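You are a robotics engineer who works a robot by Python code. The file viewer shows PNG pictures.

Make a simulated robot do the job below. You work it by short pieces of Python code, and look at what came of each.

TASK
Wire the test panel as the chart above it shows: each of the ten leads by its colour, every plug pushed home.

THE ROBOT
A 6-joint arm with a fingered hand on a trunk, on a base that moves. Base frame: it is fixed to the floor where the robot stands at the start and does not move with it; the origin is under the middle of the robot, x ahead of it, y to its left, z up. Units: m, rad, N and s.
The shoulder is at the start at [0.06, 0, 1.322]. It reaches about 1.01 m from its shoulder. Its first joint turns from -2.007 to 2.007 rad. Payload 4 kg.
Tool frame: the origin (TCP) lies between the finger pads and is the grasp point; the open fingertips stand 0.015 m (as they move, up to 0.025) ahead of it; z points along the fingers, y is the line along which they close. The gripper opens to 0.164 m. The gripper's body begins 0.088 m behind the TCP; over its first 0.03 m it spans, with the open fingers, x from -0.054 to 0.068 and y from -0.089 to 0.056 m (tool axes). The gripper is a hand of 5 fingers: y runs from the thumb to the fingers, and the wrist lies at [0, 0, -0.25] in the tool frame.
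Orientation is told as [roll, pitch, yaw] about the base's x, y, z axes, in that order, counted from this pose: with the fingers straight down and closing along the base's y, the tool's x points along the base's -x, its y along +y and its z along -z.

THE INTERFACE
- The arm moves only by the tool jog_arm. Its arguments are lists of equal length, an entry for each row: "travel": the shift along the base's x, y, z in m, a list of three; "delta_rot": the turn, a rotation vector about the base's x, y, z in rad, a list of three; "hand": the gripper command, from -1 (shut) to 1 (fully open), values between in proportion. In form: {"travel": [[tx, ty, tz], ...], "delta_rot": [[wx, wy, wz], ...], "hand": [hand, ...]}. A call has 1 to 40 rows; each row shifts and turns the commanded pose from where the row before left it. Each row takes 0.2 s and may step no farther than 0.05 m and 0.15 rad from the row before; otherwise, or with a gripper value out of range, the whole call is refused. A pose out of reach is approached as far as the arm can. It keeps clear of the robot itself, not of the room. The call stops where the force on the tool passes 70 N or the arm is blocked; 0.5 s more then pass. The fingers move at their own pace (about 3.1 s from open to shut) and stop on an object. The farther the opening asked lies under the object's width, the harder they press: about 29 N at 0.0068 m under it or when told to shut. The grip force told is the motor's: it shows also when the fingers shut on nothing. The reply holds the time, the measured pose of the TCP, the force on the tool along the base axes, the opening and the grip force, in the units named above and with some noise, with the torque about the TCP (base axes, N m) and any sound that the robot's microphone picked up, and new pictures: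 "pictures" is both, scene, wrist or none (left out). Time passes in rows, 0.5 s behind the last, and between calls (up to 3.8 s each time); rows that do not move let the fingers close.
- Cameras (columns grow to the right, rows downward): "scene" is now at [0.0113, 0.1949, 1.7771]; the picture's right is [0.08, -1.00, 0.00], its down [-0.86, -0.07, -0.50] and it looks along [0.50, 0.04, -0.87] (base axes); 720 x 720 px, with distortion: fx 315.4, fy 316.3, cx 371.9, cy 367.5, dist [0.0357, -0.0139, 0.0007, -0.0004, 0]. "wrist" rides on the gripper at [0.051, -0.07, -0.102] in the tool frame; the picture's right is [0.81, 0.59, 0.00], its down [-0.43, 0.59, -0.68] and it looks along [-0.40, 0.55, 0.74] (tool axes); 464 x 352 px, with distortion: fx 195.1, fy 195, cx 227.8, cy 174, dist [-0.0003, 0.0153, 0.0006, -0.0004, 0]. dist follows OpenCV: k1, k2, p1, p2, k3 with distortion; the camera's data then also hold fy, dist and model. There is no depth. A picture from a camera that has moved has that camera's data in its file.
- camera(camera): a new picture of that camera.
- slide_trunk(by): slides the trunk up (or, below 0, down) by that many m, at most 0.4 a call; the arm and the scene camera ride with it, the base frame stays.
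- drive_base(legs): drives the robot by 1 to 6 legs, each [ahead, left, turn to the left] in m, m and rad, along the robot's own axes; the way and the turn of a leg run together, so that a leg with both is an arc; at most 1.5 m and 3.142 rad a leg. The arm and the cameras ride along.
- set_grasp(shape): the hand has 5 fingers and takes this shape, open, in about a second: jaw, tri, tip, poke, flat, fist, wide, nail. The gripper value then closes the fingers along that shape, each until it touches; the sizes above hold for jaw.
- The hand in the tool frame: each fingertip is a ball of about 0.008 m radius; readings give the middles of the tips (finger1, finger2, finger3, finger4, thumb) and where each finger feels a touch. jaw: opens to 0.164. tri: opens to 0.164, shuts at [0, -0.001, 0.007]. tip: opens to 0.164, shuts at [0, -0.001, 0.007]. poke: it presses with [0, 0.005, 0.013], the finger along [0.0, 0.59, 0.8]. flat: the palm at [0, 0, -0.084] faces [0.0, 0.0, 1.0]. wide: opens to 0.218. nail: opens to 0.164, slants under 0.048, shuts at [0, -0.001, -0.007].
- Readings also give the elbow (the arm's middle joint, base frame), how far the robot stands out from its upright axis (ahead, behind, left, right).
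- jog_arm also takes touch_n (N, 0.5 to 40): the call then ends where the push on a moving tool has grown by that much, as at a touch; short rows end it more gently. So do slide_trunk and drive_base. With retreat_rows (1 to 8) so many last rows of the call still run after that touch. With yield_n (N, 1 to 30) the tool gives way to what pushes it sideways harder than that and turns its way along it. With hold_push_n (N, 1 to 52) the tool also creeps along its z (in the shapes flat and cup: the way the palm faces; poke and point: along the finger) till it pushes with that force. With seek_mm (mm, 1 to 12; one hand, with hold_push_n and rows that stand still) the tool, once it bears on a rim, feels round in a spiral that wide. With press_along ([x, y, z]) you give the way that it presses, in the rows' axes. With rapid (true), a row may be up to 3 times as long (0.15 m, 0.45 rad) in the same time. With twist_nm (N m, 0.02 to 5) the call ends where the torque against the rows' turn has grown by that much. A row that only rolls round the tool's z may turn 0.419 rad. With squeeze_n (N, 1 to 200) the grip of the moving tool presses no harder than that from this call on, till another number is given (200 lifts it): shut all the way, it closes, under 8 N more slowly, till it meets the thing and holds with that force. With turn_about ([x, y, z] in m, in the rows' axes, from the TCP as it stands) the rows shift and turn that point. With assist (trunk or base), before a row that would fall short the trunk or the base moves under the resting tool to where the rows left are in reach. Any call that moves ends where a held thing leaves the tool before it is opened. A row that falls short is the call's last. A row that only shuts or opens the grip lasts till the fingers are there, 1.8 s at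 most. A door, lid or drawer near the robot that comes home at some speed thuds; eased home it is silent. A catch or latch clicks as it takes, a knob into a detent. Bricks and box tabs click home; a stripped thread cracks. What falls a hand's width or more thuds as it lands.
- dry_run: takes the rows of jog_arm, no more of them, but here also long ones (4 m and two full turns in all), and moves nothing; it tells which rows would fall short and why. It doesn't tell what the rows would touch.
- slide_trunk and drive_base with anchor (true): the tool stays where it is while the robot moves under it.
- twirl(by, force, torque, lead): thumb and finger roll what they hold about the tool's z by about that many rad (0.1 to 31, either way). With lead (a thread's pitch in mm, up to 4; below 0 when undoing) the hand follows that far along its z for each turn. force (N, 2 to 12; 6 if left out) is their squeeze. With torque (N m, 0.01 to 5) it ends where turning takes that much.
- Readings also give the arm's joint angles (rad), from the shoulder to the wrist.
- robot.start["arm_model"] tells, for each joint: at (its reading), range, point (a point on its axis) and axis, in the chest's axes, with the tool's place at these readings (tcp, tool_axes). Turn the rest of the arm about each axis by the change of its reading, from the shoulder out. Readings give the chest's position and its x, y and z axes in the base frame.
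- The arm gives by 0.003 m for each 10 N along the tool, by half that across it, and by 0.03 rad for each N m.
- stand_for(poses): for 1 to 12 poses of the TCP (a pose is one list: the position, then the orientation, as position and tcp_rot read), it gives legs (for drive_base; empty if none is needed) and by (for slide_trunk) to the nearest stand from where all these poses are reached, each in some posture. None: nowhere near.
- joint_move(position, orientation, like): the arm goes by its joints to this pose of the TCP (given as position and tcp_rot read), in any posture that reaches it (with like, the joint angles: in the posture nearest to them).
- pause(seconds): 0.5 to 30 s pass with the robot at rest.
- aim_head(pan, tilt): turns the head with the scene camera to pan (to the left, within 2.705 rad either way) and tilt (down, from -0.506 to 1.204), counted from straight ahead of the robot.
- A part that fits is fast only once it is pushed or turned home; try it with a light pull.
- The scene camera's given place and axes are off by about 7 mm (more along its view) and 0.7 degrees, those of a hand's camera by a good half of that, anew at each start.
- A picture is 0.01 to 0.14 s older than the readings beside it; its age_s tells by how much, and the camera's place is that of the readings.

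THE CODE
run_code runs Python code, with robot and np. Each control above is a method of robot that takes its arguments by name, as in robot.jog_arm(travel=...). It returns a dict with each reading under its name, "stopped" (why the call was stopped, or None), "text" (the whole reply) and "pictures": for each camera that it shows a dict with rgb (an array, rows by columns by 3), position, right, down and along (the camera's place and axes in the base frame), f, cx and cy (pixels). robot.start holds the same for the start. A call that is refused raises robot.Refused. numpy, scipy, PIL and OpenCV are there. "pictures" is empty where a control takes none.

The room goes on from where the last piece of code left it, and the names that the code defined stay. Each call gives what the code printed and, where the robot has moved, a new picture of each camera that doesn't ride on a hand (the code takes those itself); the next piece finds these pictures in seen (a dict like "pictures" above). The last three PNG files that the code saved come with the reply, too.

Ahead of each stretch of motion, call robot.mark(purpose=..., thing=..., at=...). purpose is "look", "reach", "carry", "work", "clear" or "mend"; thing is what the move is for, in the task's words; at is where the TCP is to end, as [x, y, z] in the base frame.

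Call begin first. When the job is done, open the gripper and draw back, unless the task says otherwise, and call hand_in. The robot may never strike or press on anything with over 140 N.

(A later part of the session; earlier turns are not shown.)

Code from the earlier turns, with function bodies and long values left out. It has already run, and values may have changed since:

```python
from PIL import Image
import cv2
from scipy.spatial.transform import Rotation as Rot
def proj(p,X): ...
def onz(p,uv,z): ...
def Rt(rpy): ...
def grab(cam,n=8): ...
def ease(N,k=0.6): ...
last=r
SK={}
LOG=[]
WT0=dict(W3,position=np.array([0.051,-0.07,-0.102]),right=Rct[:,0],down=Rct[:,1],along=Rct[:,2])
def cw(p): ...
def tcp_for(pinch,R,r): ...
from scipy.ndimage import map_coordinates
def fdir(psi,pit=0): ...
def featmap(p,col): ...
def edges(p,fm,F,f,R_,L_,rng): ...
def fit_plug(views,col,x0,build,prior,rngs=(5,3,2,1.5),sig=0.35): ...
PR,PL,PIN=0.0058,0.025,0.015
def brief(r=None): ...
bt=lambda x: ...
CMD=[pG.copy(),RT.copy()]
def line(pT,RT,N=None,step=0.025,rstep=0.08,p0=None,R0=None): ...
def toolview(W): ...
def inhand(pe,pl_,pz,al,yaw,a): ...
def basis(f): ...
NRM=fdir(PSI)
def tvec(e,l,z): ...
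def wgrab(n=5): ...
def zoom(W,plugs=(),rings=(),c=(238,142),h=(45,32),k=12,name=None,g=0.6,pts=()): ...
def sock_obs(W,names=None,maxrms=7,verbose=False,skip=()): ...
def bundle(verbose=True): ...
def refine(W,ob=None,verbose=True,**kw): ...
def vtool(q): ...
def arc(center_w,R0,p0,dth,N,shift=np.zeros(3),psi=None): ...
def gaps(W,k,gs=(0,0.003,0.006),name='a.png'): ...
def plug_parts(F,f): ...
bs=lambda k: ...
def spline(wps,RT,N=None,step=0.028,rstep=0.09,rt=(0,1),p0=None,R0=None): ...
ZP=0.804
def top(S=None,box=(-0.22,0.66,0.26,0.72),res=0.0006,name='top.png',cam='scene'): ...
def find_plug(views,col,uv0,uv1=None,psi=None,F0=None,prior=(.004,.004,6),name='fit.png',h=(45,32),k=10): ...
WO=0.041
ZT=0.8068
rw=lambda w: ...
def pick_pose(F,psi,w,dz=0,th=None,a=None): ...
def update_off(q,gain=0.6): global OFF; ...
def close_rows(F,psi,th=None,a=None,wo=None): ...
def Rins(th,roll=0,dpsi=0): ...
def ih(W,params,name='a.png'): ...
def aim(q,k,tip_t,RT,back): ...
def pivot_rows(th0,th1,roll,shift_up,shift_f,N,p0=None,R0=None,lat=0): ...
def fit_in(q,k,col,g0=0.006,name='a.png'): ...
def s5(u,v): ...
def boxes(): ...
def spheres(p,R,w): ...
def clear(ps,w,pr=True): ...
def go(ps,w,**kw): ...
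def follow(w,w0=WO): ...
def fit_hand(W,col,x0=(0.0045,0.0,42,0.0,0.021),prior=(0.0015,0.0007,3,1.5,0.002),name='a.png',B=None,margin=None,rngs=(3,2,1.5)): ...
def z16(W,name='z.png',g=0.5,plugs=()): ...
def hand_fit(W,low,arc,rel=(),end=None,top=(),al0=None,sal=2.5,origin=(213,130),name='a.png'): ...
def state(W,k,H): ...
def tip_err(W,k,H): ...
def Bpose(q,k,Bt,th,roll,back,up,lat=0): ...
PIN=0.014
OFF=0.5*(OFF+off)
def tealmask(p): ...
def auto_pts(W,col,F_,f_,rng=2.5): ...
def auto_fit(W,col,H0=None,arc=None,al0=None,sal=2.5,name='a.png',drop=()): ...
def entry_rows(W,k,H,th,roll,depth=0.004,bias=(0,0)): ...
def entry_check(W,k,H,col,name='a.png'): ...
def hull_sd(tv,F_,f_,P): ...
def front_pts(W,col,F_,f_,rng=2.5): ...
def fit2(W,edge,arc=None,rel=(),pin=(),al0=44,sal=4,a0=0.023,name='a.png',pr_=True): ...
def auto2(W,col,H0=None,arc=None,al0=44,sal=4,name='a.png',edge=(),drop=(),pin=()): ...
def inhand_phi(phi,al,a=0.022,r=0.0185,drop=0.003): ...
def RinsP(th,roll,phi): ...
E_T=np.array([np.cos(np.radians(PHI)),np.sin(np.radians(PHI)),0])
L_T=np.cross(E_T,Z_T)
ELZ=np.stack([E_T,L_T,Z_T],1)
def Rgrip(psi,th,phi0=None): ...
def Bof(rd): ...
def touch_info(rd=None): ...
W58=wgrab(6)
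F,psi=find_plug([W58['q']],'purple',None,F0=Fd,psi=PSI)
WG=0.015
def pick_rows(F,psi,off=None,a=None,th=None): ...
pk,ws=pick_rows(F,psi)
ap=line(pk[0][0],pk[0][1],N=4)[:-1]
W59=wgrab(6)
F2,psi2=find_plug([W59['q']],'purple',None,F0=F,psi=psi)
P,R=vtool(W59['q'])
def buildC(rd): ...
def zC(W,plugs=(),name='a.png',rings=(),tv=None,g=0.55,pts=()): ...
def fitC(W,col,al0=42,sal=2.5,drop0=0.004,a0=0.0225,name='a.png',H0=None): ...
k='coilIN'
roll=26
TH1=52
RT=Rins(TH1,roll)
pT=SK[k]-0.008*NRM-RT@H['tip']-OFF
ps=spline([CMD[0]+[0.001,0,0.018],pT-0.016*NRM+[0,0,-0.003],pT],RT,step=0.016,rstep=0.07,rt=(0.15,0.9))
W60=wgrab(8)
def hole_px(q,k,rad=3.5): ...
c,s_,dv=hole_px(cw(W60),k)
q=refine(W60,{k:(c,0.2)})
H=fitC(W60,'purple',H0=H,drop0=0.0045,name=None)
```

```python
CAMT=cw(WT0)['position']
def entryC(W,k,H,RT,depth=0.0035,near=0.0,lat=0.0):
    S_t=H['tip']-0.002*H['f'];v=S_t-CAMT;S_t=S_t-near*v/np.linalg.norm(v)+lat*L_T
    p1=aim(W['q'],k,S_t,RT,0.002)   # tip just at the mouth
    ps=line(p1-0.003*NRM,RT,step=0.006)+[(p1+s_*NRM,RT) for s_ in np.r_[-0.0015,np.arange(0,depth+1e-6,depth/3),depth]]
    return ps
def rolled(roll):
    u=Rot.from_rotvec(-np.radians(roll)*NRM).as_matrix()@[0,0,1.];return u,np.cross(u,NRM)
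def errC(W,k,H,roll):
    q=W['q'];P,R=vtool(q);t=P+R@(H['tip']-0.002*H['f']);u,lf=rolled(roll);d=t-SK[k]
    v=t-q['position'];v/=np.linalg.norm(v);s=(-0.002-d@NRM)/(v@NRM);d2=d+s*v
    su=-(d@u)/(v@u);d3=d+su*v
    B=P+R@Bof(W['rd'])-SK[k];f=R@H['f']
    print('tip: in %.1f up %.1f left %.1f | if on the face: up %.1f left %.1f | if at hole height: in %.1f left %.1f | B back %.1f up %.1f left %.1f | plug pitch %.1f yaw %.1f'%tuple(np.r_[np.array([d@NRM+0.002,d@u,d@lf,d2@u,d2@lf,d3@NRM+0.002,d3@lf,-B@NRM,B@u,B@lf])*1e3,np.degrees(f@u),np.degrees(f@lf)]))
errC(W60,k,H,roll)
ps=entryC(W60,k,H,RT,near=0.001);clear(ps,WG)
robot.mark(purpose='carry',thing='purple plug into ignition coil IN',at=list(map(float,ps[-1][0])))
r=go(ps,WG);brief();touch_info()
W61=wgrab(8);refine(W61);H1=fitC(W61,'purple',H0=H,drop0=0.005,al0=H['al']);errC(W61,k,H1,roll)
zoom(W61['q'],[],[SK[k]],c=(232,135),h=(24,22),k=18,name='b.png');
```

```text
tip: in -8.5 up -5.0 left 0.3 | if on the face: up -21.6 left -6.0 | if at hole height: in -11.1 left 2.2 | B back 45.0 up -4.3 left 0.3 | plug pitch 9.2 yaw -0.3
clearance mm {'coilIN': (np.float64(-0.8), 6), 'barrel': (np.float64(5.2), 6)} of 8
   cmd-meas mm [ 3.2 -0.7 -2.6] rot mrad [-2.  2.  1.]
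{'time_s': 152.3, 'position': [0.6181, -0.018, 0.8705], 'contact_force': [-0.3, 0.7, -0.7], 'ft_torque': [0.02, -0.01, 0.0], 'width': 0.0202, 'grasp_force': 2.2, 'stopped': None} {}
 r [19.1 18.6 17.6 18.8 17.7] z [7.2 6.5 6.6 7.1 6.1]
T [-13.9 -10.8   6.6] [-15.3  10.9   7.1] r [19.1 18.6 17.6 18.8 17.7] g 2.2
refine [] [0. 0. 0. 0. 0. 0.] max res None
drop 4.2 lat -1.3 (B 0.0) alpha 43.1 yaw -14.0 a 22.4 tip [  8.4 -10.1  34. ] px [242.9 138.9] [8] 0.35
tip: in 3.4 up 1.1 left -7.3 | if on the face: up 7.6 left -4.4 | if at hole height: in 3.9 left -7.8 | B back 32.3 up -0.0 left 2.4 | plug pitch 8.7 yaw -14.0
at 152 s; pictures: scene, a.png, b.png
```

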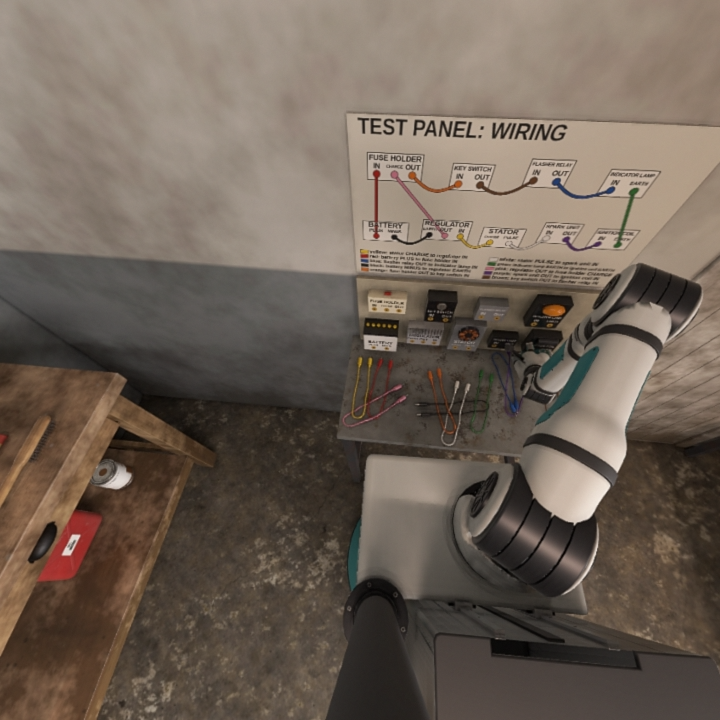

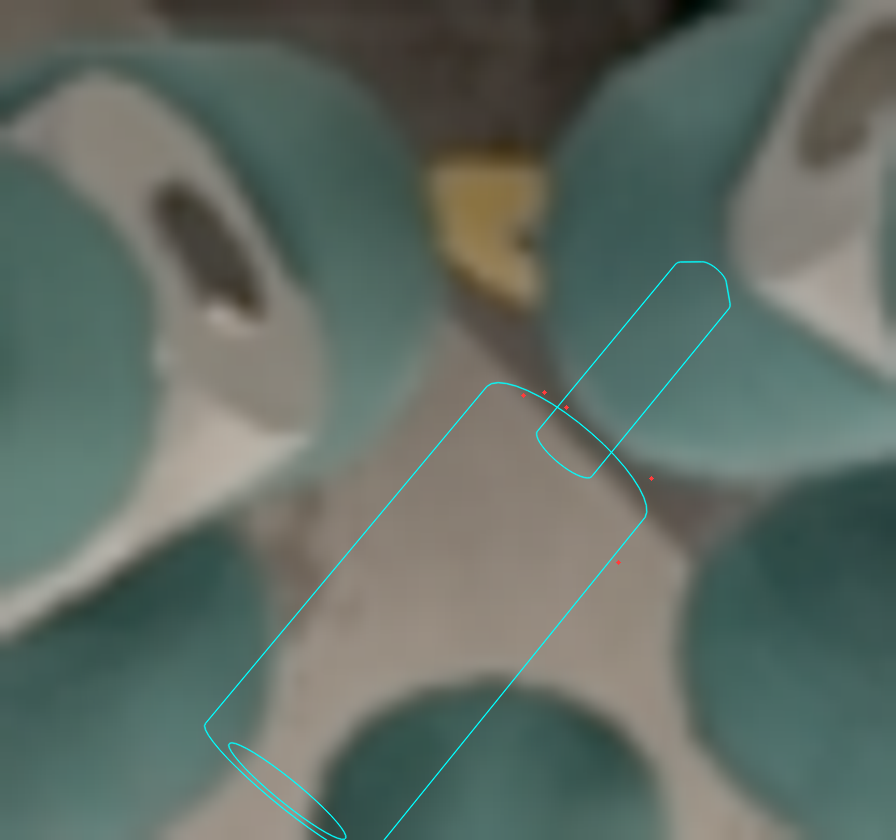

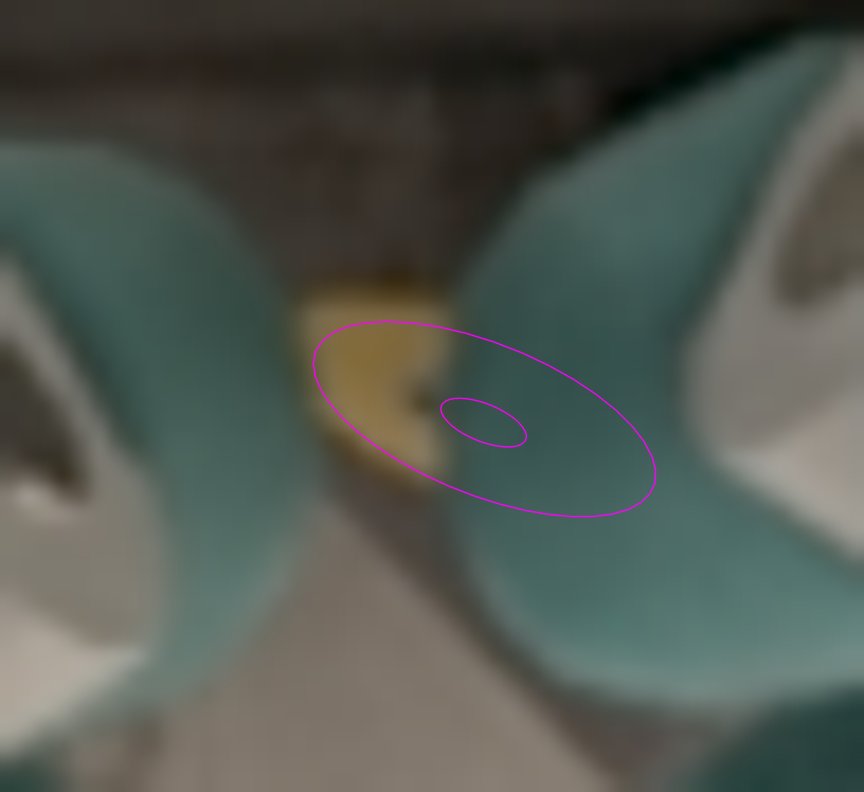

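```python
print(last['text']);print(LOG[-2]['text'])
Image.fromarray(W61['rgb']).resize((928,704),Image.BICUBIC).save('w.png')
S=grab('scene',8);top(S)
```

```text
time_s: 152.3
position: [0.6181, -0.018, 0.8705]
tcp_rot: [0.341, 0.945, -3.084]
contact_force: [-0.3, 0.7, -0.7]
ft_torque: [0.02, -0.01, 0.0]
width: 0.0202
grasp_force: 2.2
shape: jaw
fingertips: [[0.0182, -0.0058, 0.0072], [0.0108, 0.0152, 0.0065], [-0.0099, 0.0146, 0.0066], [-0.0179, -0.0056, 0.0071], [0.0, -0.0177, 0.0061]]
joint angles: [0.546, 1.218, 0.0, 1.826, -0.202, -0.892, 1.356]
elbow: [0.3513, 0.097, 1.4042]
joints allow a turn about the tool's z of: [1.571, -4.363]
trunk travel left (down, up): [-0.85, 0.14]
robot x, y, heading: [0.0021, 0.2744, 0.004]
stands out: [0.646, 0.308, 0.308, 0.337]
chest position: [0.0015, 0.275, 1.3209]
chest axes: [[1.0, 0.0014, -0.0016], [-0.0014, 1.0, 0.0003], [0.0016, -0.0003, 1.0]]
head pan, tilt: [0.077, 1.045]
time_s: 149.5
position: [0.6062, -0.019, 0.8645]
tcp_rot: [0.328, 0.944, -3.096]
contact_force: [-0.3, -0.3, -0.3]
ft_torque: [0.0, -0.01, 0.0]
width: 0.0265
grasp_force: 2.5
shape: jaw
fingertips: [[0.0164, -0.0054, 0.005], [0.0108, 0.0142, 0.0046], [-0.0094, 0.0159, 0.005], [-0.0179, -0.0062, 0.005], [0.0002, -0.0191, 0.0059]]
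touch: [-, -, [-0.0145, 0.0099, 0.0073], [-0.0184, -0.0003, 0.007], -]
joint angles: [0.567, 1.227, 0.0, 1.84, -0.225, -0.911, 1.363]
elbow: [0.3502, 0.0888, 1.4047]
joints allow a turn about the tool's z of: [1.571, -4.363]
trunk travel left (down, up): [-0.85, 0.14]
robot x, y, heading: [0.0021, 0.2744, 0.004]
stands out: [0.634, 0.308, 0.308, 0.341]
chest position: [0.0015, 0.275, 1.3209]
chest axes: [[1.0, 0.0014, -0.0016], [-0.0014, 1.0, 0.0003], [0.0016, -0.0003, 1.0]]
head pan, tilt: [0.077, 1.045]
at 152 s; pictures: w.png, top.png
```

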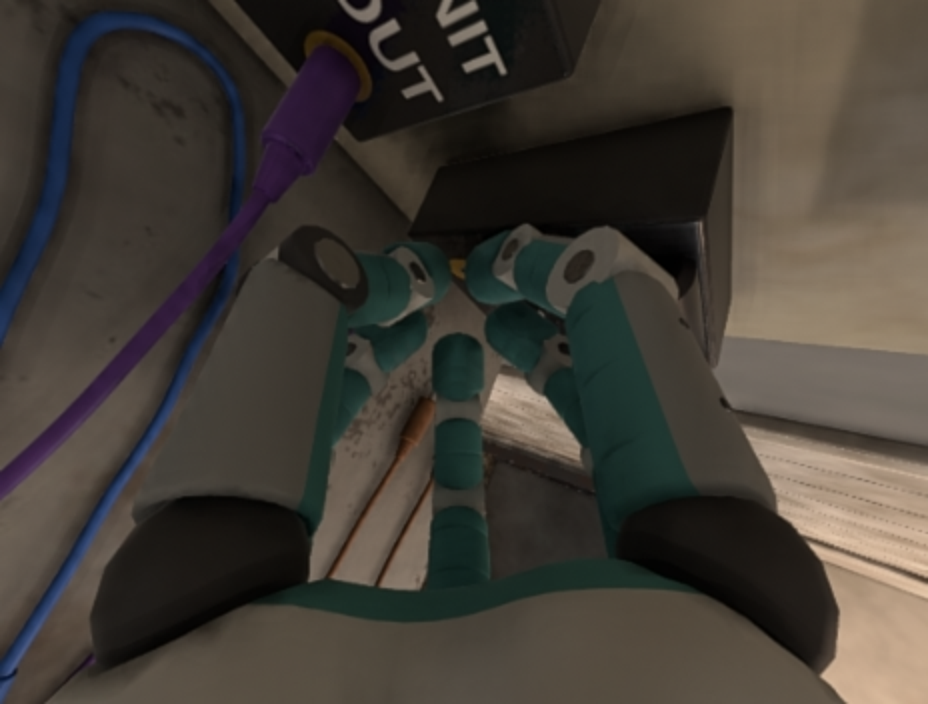

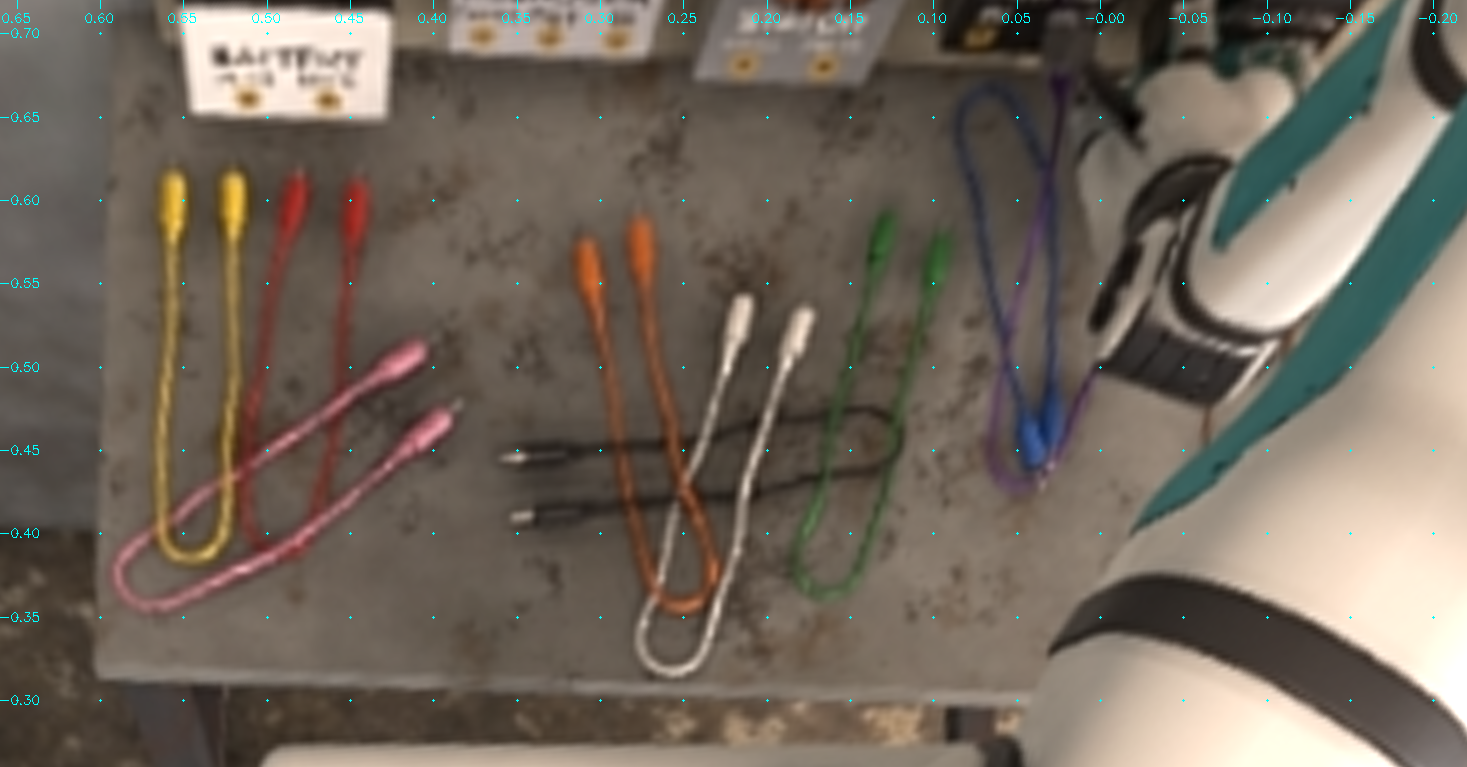

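```python
Rh=Rgrip(-8,48);ph=tcp_for([0.562,-0.018,ZT+0.026],Rh,rw(0.036))-OFF
ps=spline([CMD[0]+[-0.02,0,0.001],ph],Rh,step=0.018,rstep=0.08,rt=(0.15,1))
ws=list(np.linspace(0.02,0.036,4))+[0.036]*(len(ps)-4)
clear(ps,ws)
robot.mark(purpose='mend',thing='dropped purple plug',at=list(map(float,ph)))
r=go(ps,ws,squeeze_n=4.5);brief()
W62=wgrab(6);refine(W62)
Image.fromarray(W62['rgb']).resize((928,704),Image.BICUBIC).save('w.png')
zoom(W62['q'],c=(226,150),h=(70,60),k=7,g=0.55,name='a.png');
```

```text
clearance mm {'coilIN': (np.float64(0.9), 0), 'barrel': (np.float64(3.7), 3)} of 10
   cmd-meas mm [ 2.9 -0.6 -0.6] rot mrad [-4. -1.  2.]
{'time_s': 154.7, 'position': [0.5697, -0.0189, 0.8518], 'contact_force': [0.5, 0.2, 0.3], 'ft_torque': [0.02, -0.04, -0.02], 'width': 0.0355, 'grasp_force': 0.0, 'stopped': None} {}
 r [26.  25.7 25.9 25.7 25.6] z [7.7 6.1 7.  6.9 6. ]
refine ['coilIN'] [ 0.7  0.4  0.1 -0.1  0.2  0.1] max res 0.3
at 155 s; pictures: scene, w.png, a.png
```

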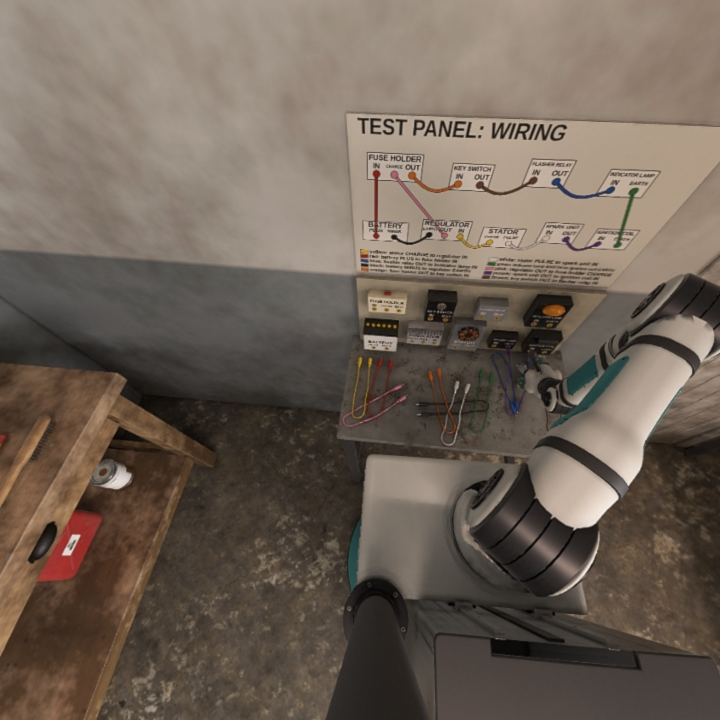

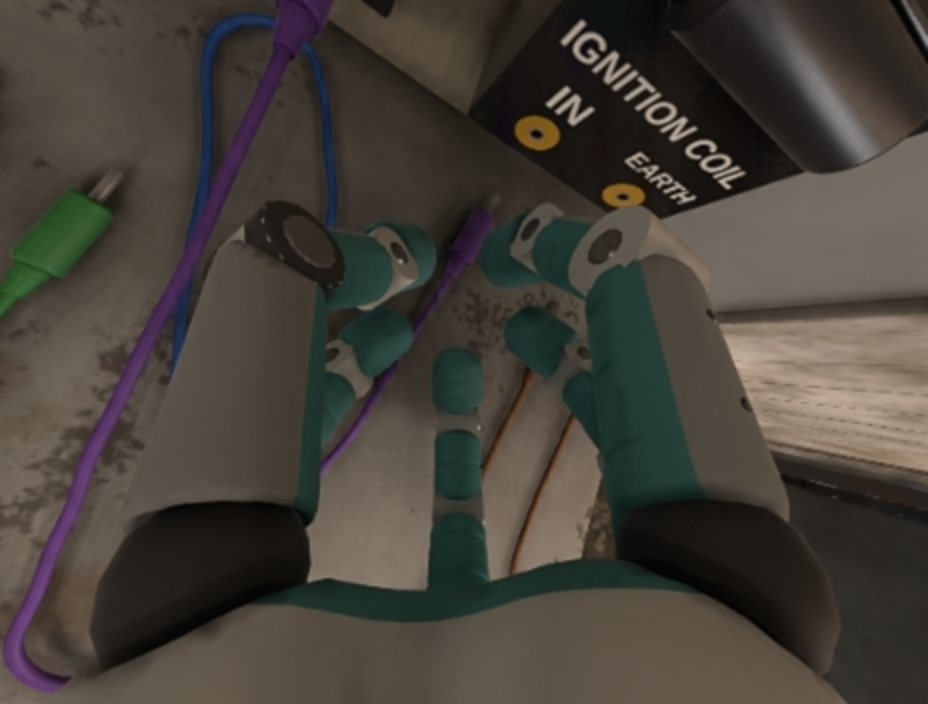

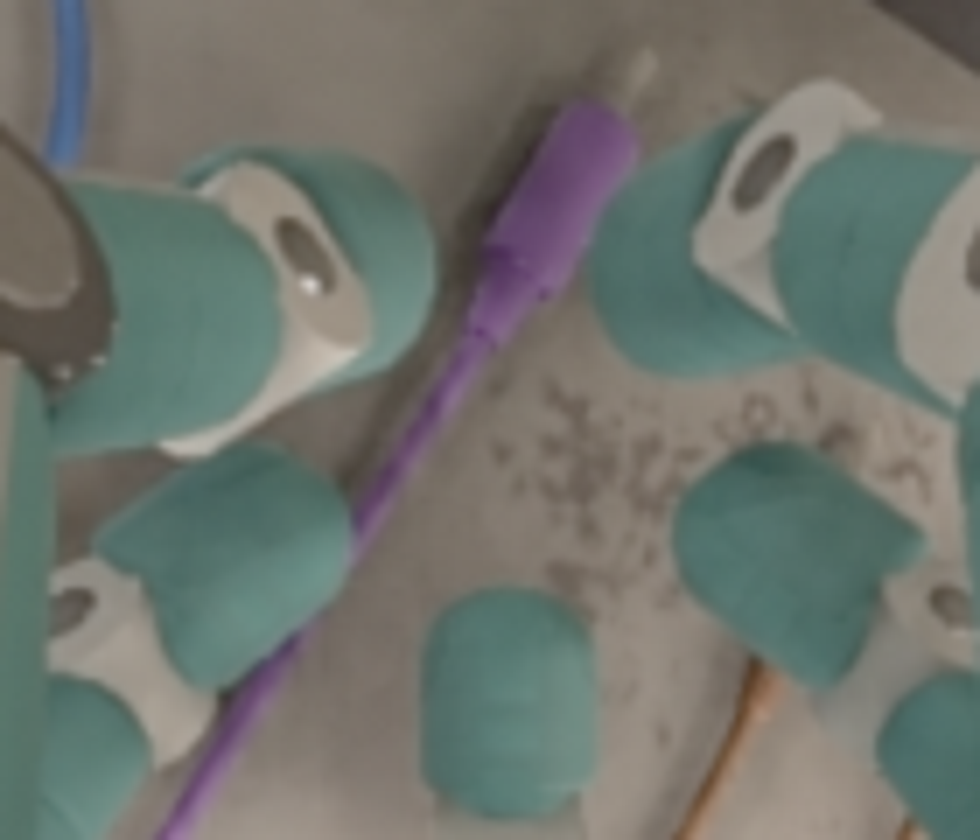

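```python
F,psi=find_plug([W62['q']],'purple',(242,107),(230,128))
for th in(38,42,46,50):
    for w in(0.034,0.018):
        p,R=pick_pose(F,psi,w,0,th,0.022);print(th,w,end=' ');clear([(p-OFF,R)],w)
print({k_:np.round(v,3).tolist() for k_,v in boxes().items()})
```

```text
plug purple [ 0.6365 -0.037   0.804 ] -13.6 sd [0.0001 0.0001 0.398 ] ([39], 0.19)
38 0.034 clearance mm {'spIN': (np.float64(13.0), 0), 'coilIN': (np.float64(-11.2), 0), 'barrel': (np.float64(-6.4), 0), 'table': (np.float64(-0.3), 0)} of 1
38 0.018 clearance mm {'coilIN': (np.float64(-8.8), 0), 'barrel': (np.float64(1.7), 0), 'table': (np.float64(-1.0), 0)} of 1
42 0.034 clearance mm {'coilIN': (np.float64(-10.9), 0), 'barrel': (np.float64(-3.0), 0), 'table': (np.float64(-1.5), 0)} of 1
42 0.018 clearance mm {'coilIN': (np.float64(-6.3), 0), 'barrel': (np.float64(5.8), 0), 'table': (np.float64(-2.2), 0)} of 1
46 0.034 clearance mm {'coilIN': (np.float64(-9.9), 0), 'barrel': (np.float64(0.0), 0), 'table': (np.float64(-2.7), 0)} of 1
46 0.018 clearance mm {'coilIN': (np.float64(-3.6), 0), 'barrel': (np.float64(9.6), 0), 'table': (np.float64(-3.3), 0)} of 1
50 0.034 clearance mm {'coilIN': (np.float64(-9.1), 0), 'barrel': (np.float64(2.7), 0), 'table': (np.float64(-3.8), 0)} of 1
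50 0.018 clearance mm {'coilIN': (np.float64(-0.8), 0), 'barrel': (np.float64(12.9), 0), 'table': (np.float64(-4.5), 0)} of 1
{'fuseIN': [[0.661, 0.414, 0.999], [0.72, 0.528, 1.069]], 'keyIN': [[0.646, 0.272, 0.985], [0.72, 0.352, 1.085]], 'flIN': [[0.649, 0.121, 1.001], [0.72, 0.203, 1.07]], 'lampIN': [[0.644, -0.044, 0.986], [0.72, 0.048, 1.098]], 'batP': [[0.633, 0.429, 0.826], [0.72, 0.543, 0.919]], 'regE': [[0.659, 0.281, 0.842], [0.72, 0.395, 0.934]], 'stCH': [[0.653, 0.151, 0.828], [0.72, 0.251, 0.973]], 'spIN': [[0.653, 0.033, 0.851], [0.72, 0.115, 0.915]], 'coilIN': [[0.646, -0.096, 0.841], [0.72, -0.002, 0.941]], 'barrel': [[0.628, -0.08, 0.911], [0.65, -0.018, 0.935]], 'dome': [[0.632, -0.029, 1.047], [0.65, 0.03, 1.091]], 'statorcoil': [[0.638, 0.168, 0.9], [0.66, 0.234, 0.968]], 'keybarrel': [[0.638, 0.298, 1.05], [0.66, 0.326, 1.077]], 'panel': [[0.683, -0.2, 0.7], [0.9, 0.7, 2.0]]}
at 155 s; pictures: fit.png
```

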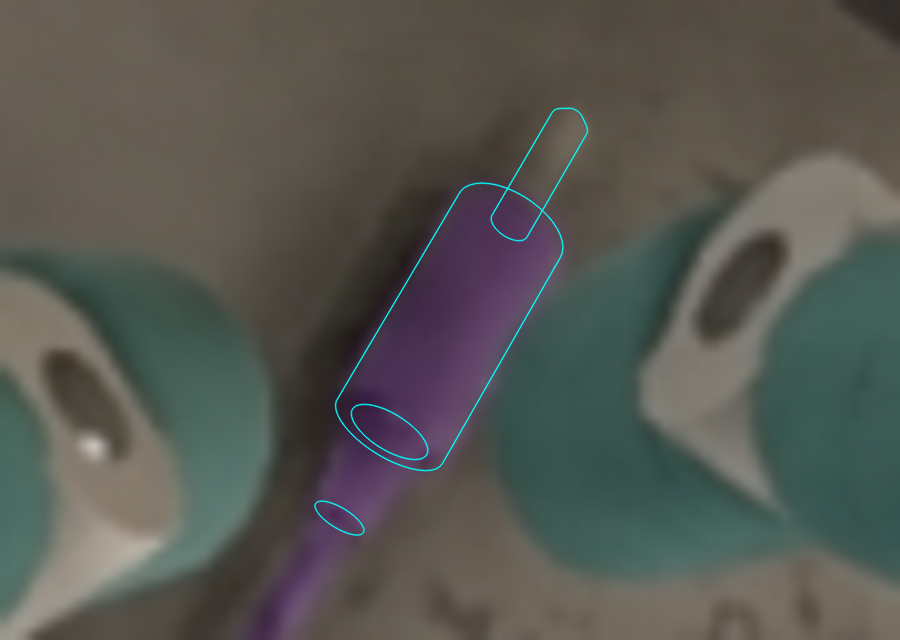

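```python
q=W62['q'];c1=onz(q,(218.4,146.7),0.802);c2=onz(q,(212.7,156.7),0.801);print(c1,c2,(F-c1)@fdir(psi),np.degrees(np.arctan2(*(c1-c2)[1::-1])))
update_off(q,0.4)
cp=c1+0.002*fdir(psi);th=44
def cpose(P,w,dz=0,psi_=psi,th_=th):
    R=Rgrip(psi_,th_);return tcp_for([P[0],P[1],ZT+0.0005+dz],R,rw(w))-OFF,R
p,R=cpose(cp,0.022,0.003);ps=line(p,R,step=0.012);ws=list(np.linspace(0.032,0.022,len(ps)))
for w in(0.022,0.018,0.014,0.010,0.006,0.005,0.005):
    ps.append(cpose(cp,max(w,0.008)));ws.append(w if w>0.0055 else 0.006)
clear(ps,ws)
robot.mark(purpose='mend',thing='purple lead, drawn back from under the coil',at=list(map(float,ps[-1][0])))
r=go(ps,ws);brief();touch_info()
W63=wgrab(4);zC(W63)
```

```text
[ 0.5924 -0.0265  0.802 ] [ 0.5818 -0.0243  0.801 ] 0.04529608146255098 -11.467937639451769
vis-cmd [-2.3 -0.1 -0.7] OFF [-2.1  0.1  0.8]
clearance mm {'coilIN': (np.float64(13.4), 4), 'barrel': (np.float64(14.2), 3), 'table': (np.float64(-2.6), 8)} of 12
   cmd-meas mm [ 1.3 -1.  -1.7] rot mrad [1. 1. 2.]
{'time_s': 158.2, 'position': [0.5971, -0.0265, 0.8198], 'contact_force': [0.4, 0.0, 0.9], 'ft_torque': [-0.02, 0.01, 0.01], 'width': 0.006, 'grasp_force': 0.0, 'stopped': None} {'mean force': [-0.35, 0.29, 0.78]}
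 r [11.6 13.1 12.8 11.5 12.4] z [7.7 7.1 6.5 7.3 7.1]
T [-10.   -8.    6.5] [-9.2  6.9  7.3] r [11.6 13.1 12.8 11.5 12.4] g 0.0
at 158 s; pictures: scene, a.png
```

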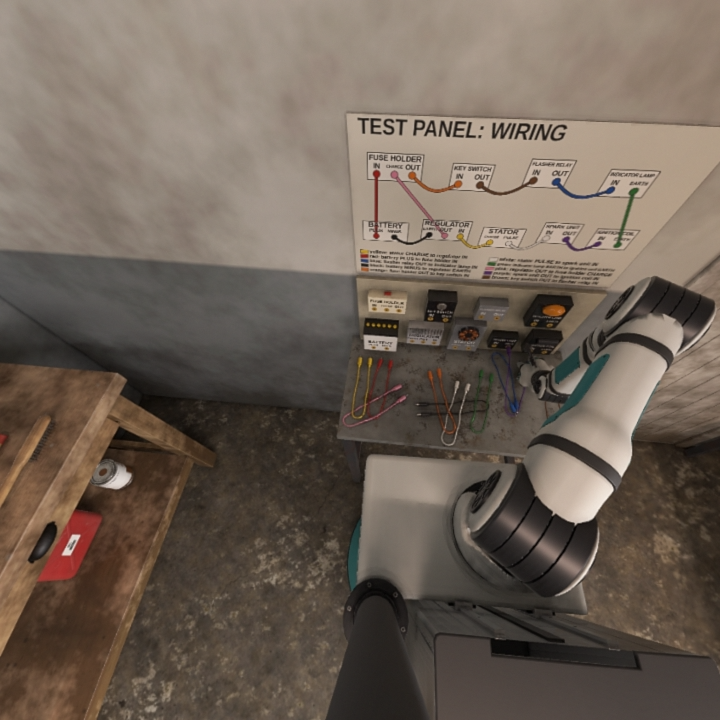

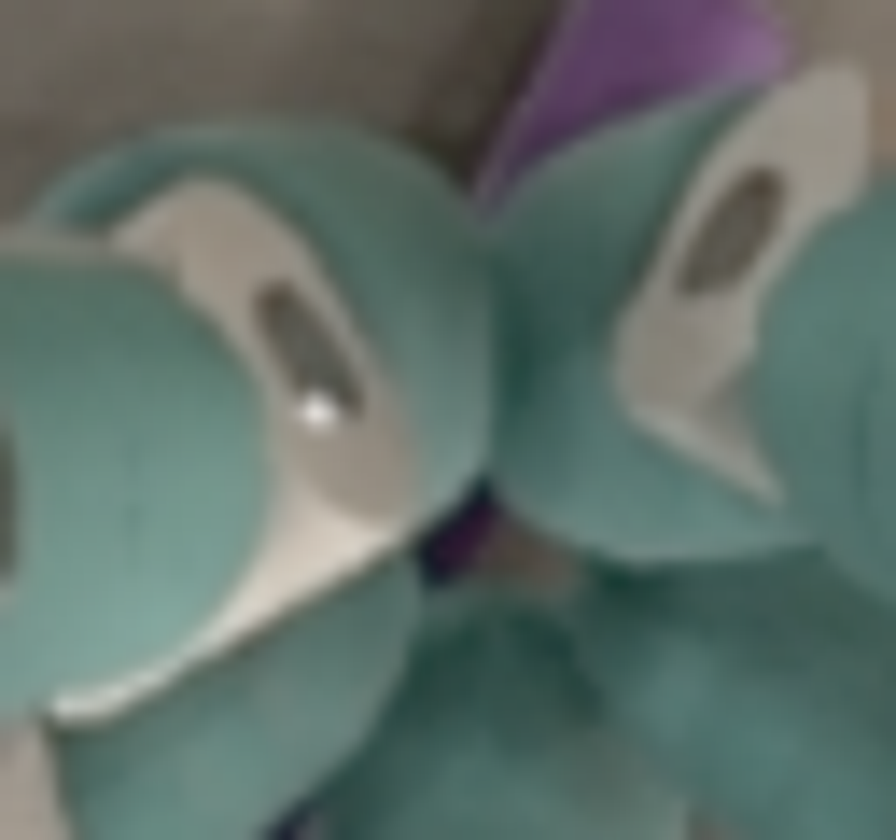

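```python
cp=F-0.0355*fdir(psi)
ps=[];ws=[]
for w,P_,dz in((0.014,c1+0.004*fdir(psi),0.001),(0.022,cp,0.001),(0.022,cp,-0.0012),(0.018,cp,-0.0015),(0.014,cp,-0.0015),(0.010,cp,-0.0015),(0.006,cp,-0.0015),(0.006,cp,-0.0015)):
    ps.append(cpose(P_,max(w,0.010),dz));ws.append(w)
clear(ps,ws)
r=go(ps,ws);brief();touch_info()
W63=wgrab(4);zC(W63)
```

```text
clearance mm {'coilIN': (np.float64(5.8), 1), 'barrel': (np.float64(12.1), 1), 'table': (np.float64(-4.1), 5)} of 8
   cmd-meas mm [ 2.3  0.1 -3.3] rot mrad [0. 1. 2.]
{'time_s': 161.9, 'position': [0.6042, -0.0295, 0.8205], 'contact_force': [-0.7, -0.7, 4.2], 'ft_torque': [0.01, 0.04, -0.01], 'width': 0.0072, 'grasp_force': 0.0, 'stopped': None} {'mean force': [-0.13, -0.08, 2.18]}
 r [11.4 11.5 11.1 12.1 12.4] z [6.4 6.2 5.7 6.5 7.1]
T [-8.7 -6.8  5.7] [-8.9  8.2  6.5] r [11.4 11.5 11.1 12.1 12.4] g 0.0
at 162 s; pictures: scene, a.png
```

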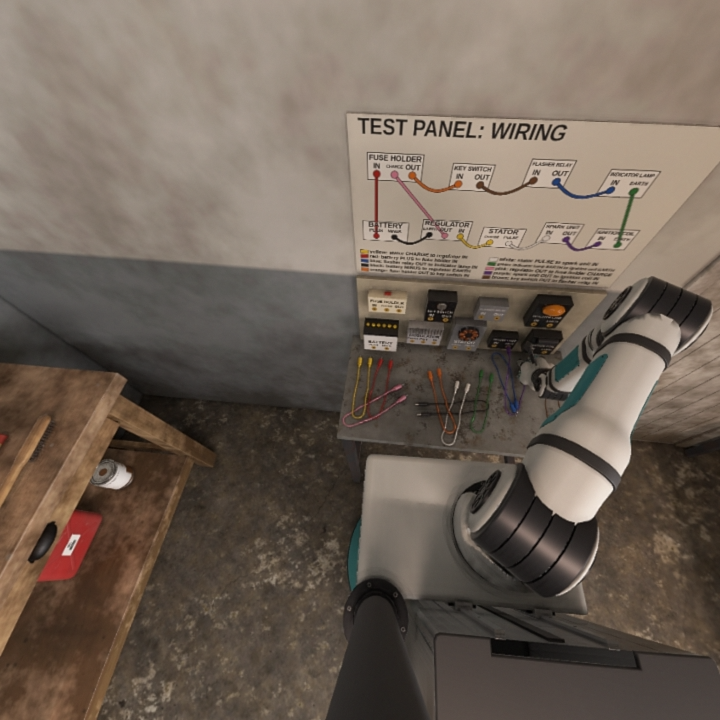

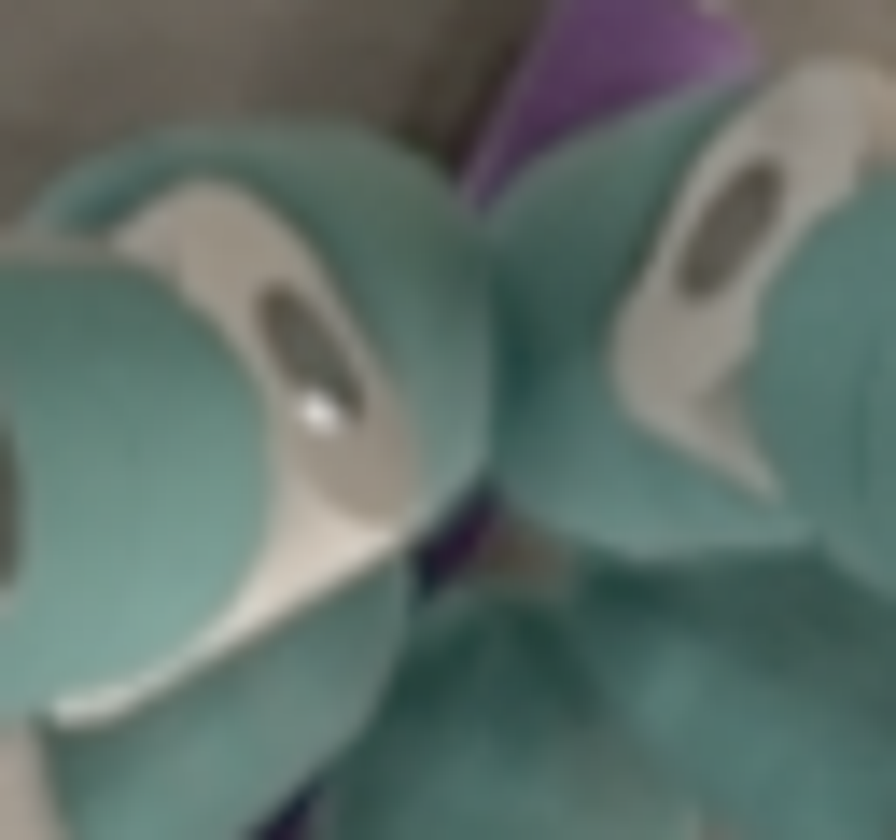

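```python
W63=wgrab(6);refine(W63)
F3,psi3=find_plug([W63['q']],'purple',None,F0=F+0.006*fdir(psi),psi=psi,h=(45,45),k=8)
P,R=vtool(W63['q']);B=P+R@Bof(last);print('a',(F3-B)@fdir(psi3),'lat',(F3-B)@fdir(psi3+90),'B z',B[2])
Image.fromarray(W63['rgb']).resize((928,704),Image.BICUBIC).save('w.png')
for i in (30,31,32,33,34,35,36,37,38,39):
    r_=LOG[i];R_=Rt(r_['tcp_rot']);T=np.array(r_['fingertips']);Bw=np.array(r_['position'])+R_@((T[0]+T[1])/2)
    print(i,r_['time_s'],r_['width'],r_['grasp_force'],'B',Bw.round(4),'tilt',np.degrees(np.arccos(-R_[2,2])).round(0),r_.get('mean force',r_['contact_force']),r_.get('touch'))
```

```text
refine ['coilIN'] [-0.1  1.1  0.5 -0.2 -0.   0. ] max res 0.3
plug purple [ 0.6423 -0.0385  0.804 ] -13.6 sd [0.0001 0.0002 0.5445] ([17], 0.21)
a 0.041197911409928976 lat -0.0006549076495969012 B z 0.8092782474083507
30 81.6 0.0181 0.0 B [ 0.6205 -0.0244  0.8635] tilt 68.0 [-0.16, -0.13, 0.3] None
31 82.9 0.0373 0.2 B [ 0.5936 -0.0298  0.8504] tilt 69.0 [0.9, 0.1, -0.1] None
32 87.1 0.0074 0.1 B [ 0.619  -0.0118  0.817 ] tilt 51.0 [0.1, 0.7, 2.1] [[0.0101, -0.0024, 0.0127], [0.0059, 0.0084, 0.0134], None, None, None]
33 89.1 0.0079 0.1 B [ 0.56   -0.0218  0.816 ] tilt 51.0 [-0.5, 0.4, 0.4] None
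34 90.6 0.0395 0.2 B [ 0.5607 -0.0242  0.8197] tilt 39.0 [-0.3, -0.9, -0.5] None
35 93.2 0.012 0.0 B [ 0.6003 -0.0138  0.8089] tilt 45.0 [-0.11, -0.16, 0.35] None
36 94.6 0.0095 0.1 B [ 0.6016 -0.0133  0.8085] tilt 45.0 [-1.1, -1.3, 1.9] [[0.0139, -0.0024, 0.011], [0.0129, 0.011, 0.0113], None, None, None]
37 95.7 0.0093 5.5 B [ 0.6013 -0.0134  0.8084] tilt 45.0 [-0.12, 0.06, 0.51] None
38 97.0 0.0088 5.0 B [ 0.5808 -0.0161  0.8084] tilt 45.0 [0.1, -0.5, 1.2] None
39 99.7 0.0412 0.0 B [ 0.5567 -0.0245  0.8222] tilt 39.0 [-0.5, 0.0, -1.0] None
at 162 s; pictures: fit.png, w.png
```

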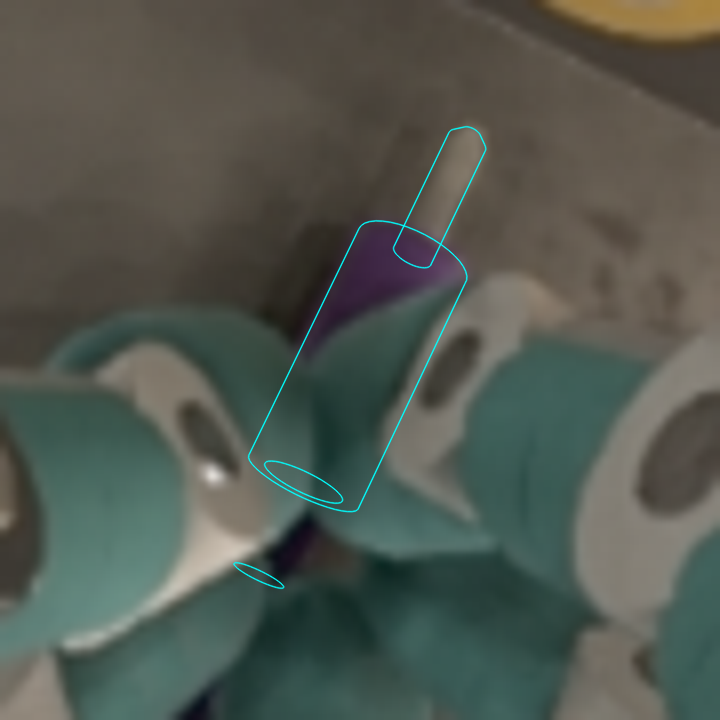

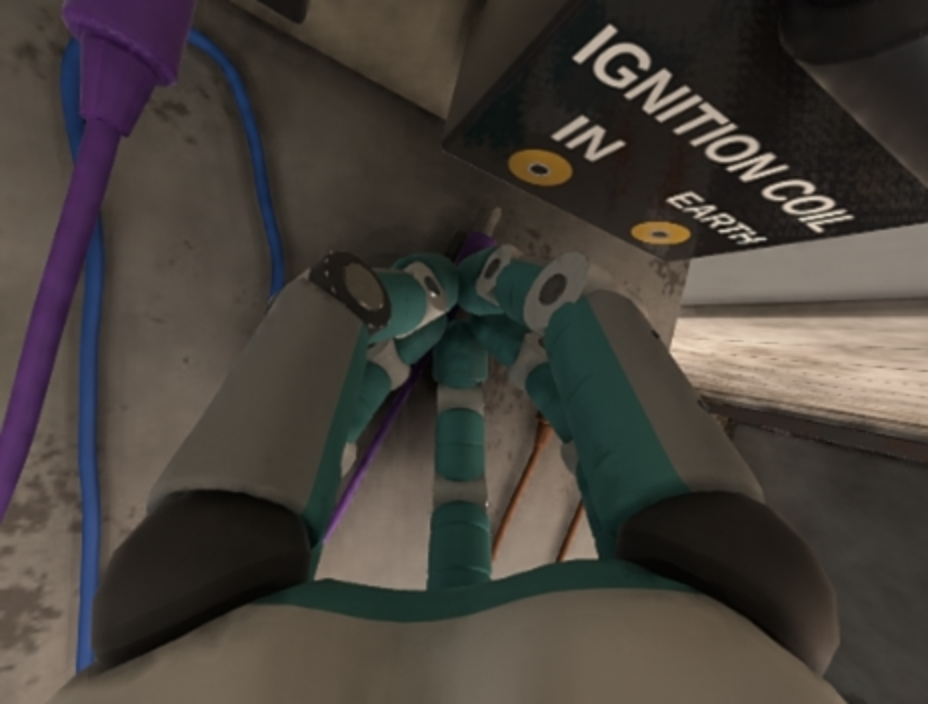

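```python
p0,R0=CMD[0].copy(),CMD[1].copy()
ps=[(p0+[0,0,0.0005],R0)]*2+[(p0+[0,0,0.0008]-s*fdir(-8),R0) for s in 0.044*ease(7)]
r=go(ps,0.0,squeeze_n=5.5);brief();touch_info()
W64=wgrab(6);refine(W64)
F3,psi3=find_plug([W64['q']],'purple',None,F0=F3-0.044*fdir(-8),psi=psi,h=(60,60),k=6)
```

```text
cmd-meas mm [ 1.8  0.3 -3. ] rot mrad [-0.  3. -0.]
{'time_s': 164.7, 'position': [0.5612, -0.0236, 0.821], 'contact_force': [0.0, 0.0, 0.6], 'ft_torque': [0.02, -0.01, 0.02], 'width': 0.0, 'grasp_force': 4.4, 'stopped': None} {}
 r [ 8.   9.8 12.5 11.8  7.4] z [11.2 11.3  7.1  7.  10.2]
T [-10.   -7.5   7.1] [-9.9  6.6  7. ] r [ 8.   9.8 12.5 11.8  7.4] g 4.4
refine ['coilIN', 'coilE'] [ 0.4  0.7 -0.1 -0.2  0.1  0.2] max res 0.6
plug purple [ 0.5989 -0.032   0.804 ] -15.4 sd [0.0001 0.0002 1.5192] ([16], 0.19)
at 165 s; pictures: scene, fit.png
```

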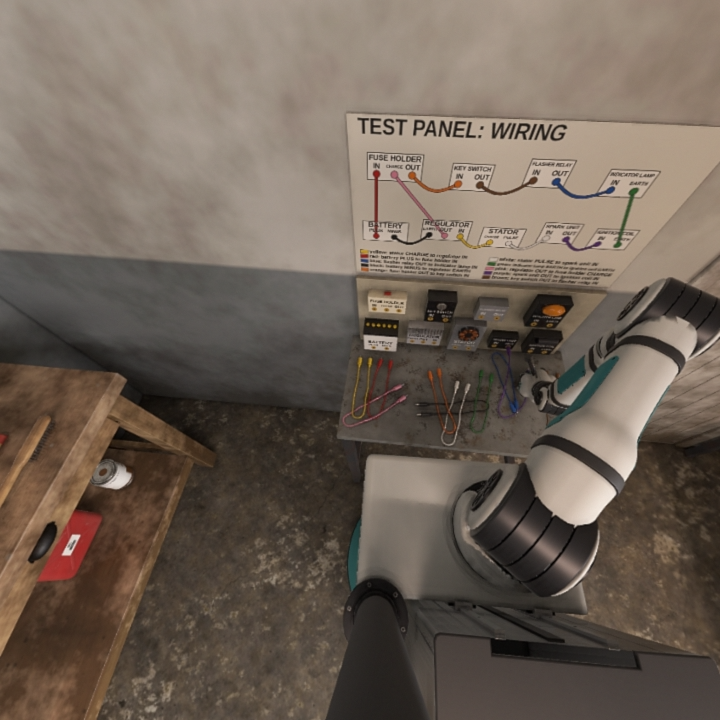

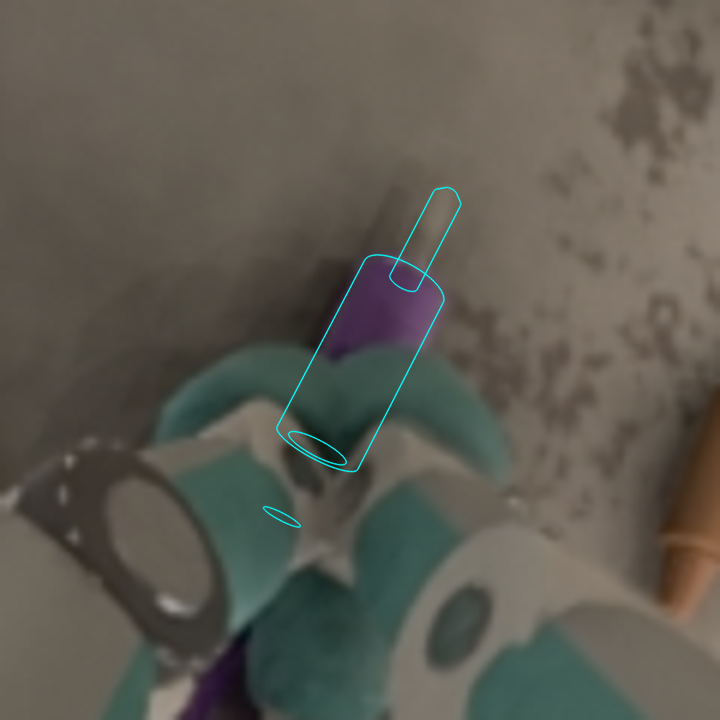

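```python
WO=0.038
p1,R1=pick_pose(F3,psi3,WO,0.006,42,0.021);p1=p1-OFF
p0=CMD[0].copy()
ps=[(p0+[0,0,0.002],CMD[1]),(p0+[0.002,0,0.007],CMD[1])];ps+=line(p1,R1,N=4,p0=ps[-1][0],R0=CMD[1])
ws=[0.012,0.024]+[WO]*4
clear(ps,ws)
robot.mark(purpose='reach',thing='purple plug',at=list(map(float,p1)))
r=go(ps,ws);brief()
W65=wgrab(6);refine(W65);update_off(W65['q'],0.4)
F,psi=find_plug([W65['q']],'purple',None,F0=F3,psi=psi3)
```

```text
clearance mm {'barrel': (np.float64(11.6), 5), 'table': (np.float64(-1.8), 0)} of 6
   cmd-meas mm [ 3.1 -1.1 -1.9] rot mrad [-0.  4. -4.]
{'time_s': 166.9, 'position': [0.5886, -0.0285, 0.8336], 'contact_force': [-0.1, 0.4, 1.2], 'ft_torque': [0.06, 0.02, 0.01], 'width': 0.0378, 'grasp_force': 0.1, 'stopped': None} {}
 r [27.6 27.7 27.5 27.5 27.8] z [6.7 5.7 6.8 6.9 6.8]
refine ['coilIN'] [ 0.3  0.3  0.1 -0.1  0.1  0.1] max res 0.1
vis-cmd [-2.3  1.1  1.9] OFF [-2.2  0.5  1.2]
plug purple [ 0.6051 -0.0327  0.804 ] -15.3 sd [0.0006 0.0002 0.6016] ([25], 0.41)
at 167 s; pictures: scene, fit.png
```

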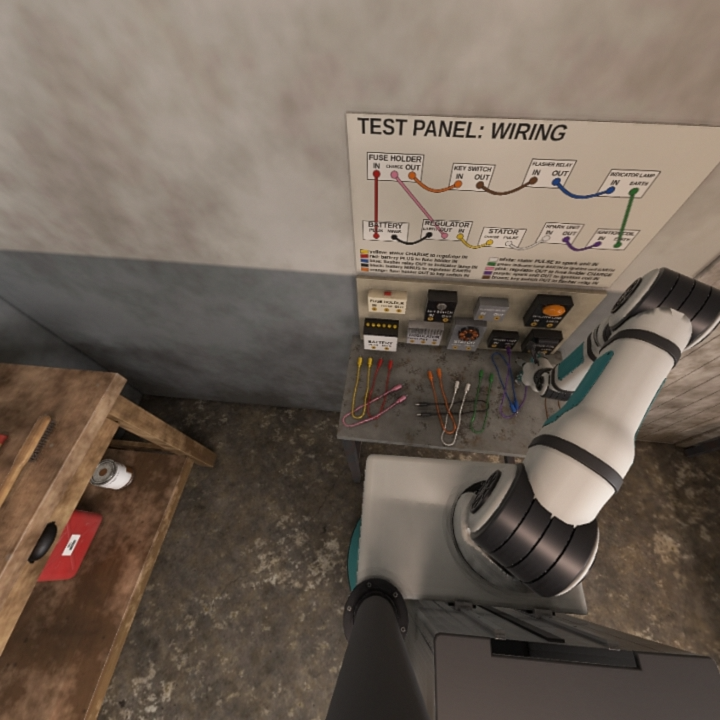

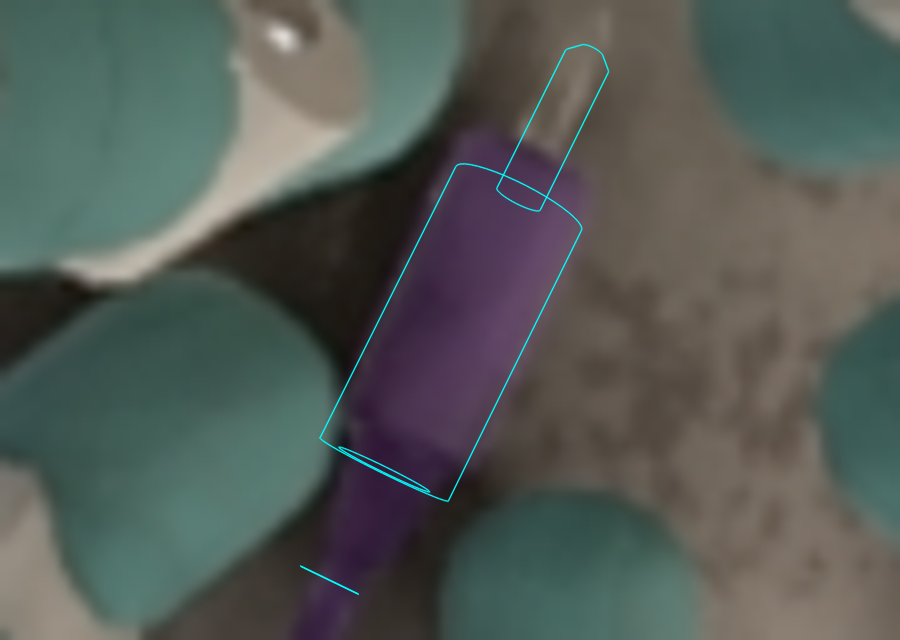

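```python
F,psi=find_plug([W65['q']],'purple',None,F0=F+0.003*fdir(psi),psi=psi)
WG=0.011
def pick_rows(F,psi,off=None,a=None,th=None):
    off=OFF if off is None else off
    ws=[WO,WO,0.034,0.030,0.026,0.022,0.018,WG,WG];ps=[]
    for i,w in enumerate(ws):
        p,R=pick_pose(F,psi,max(w,0.020),0.003 if i==0 else 0.001,th,a);ps.append((p-np.r_[off[:2],OFF[2]],R))
    return ps,ws
pk,ws=pick_rows(F,psi,a=0.0195)
clear(pk,ws)
```

```text
plug purple [ 0.6081 -0.0331  0.804 ] -13.3 sd [0.0001 0.0001 0.4667] ([39], 0.22)
clearance mm {'coilIN': (np.float64(7.5), 0), 'barrel': (np.float64(7.0), 0), 'table': (np.float64(-1.0), 5)} of 9
at 167 s; pictures: fit.png
```

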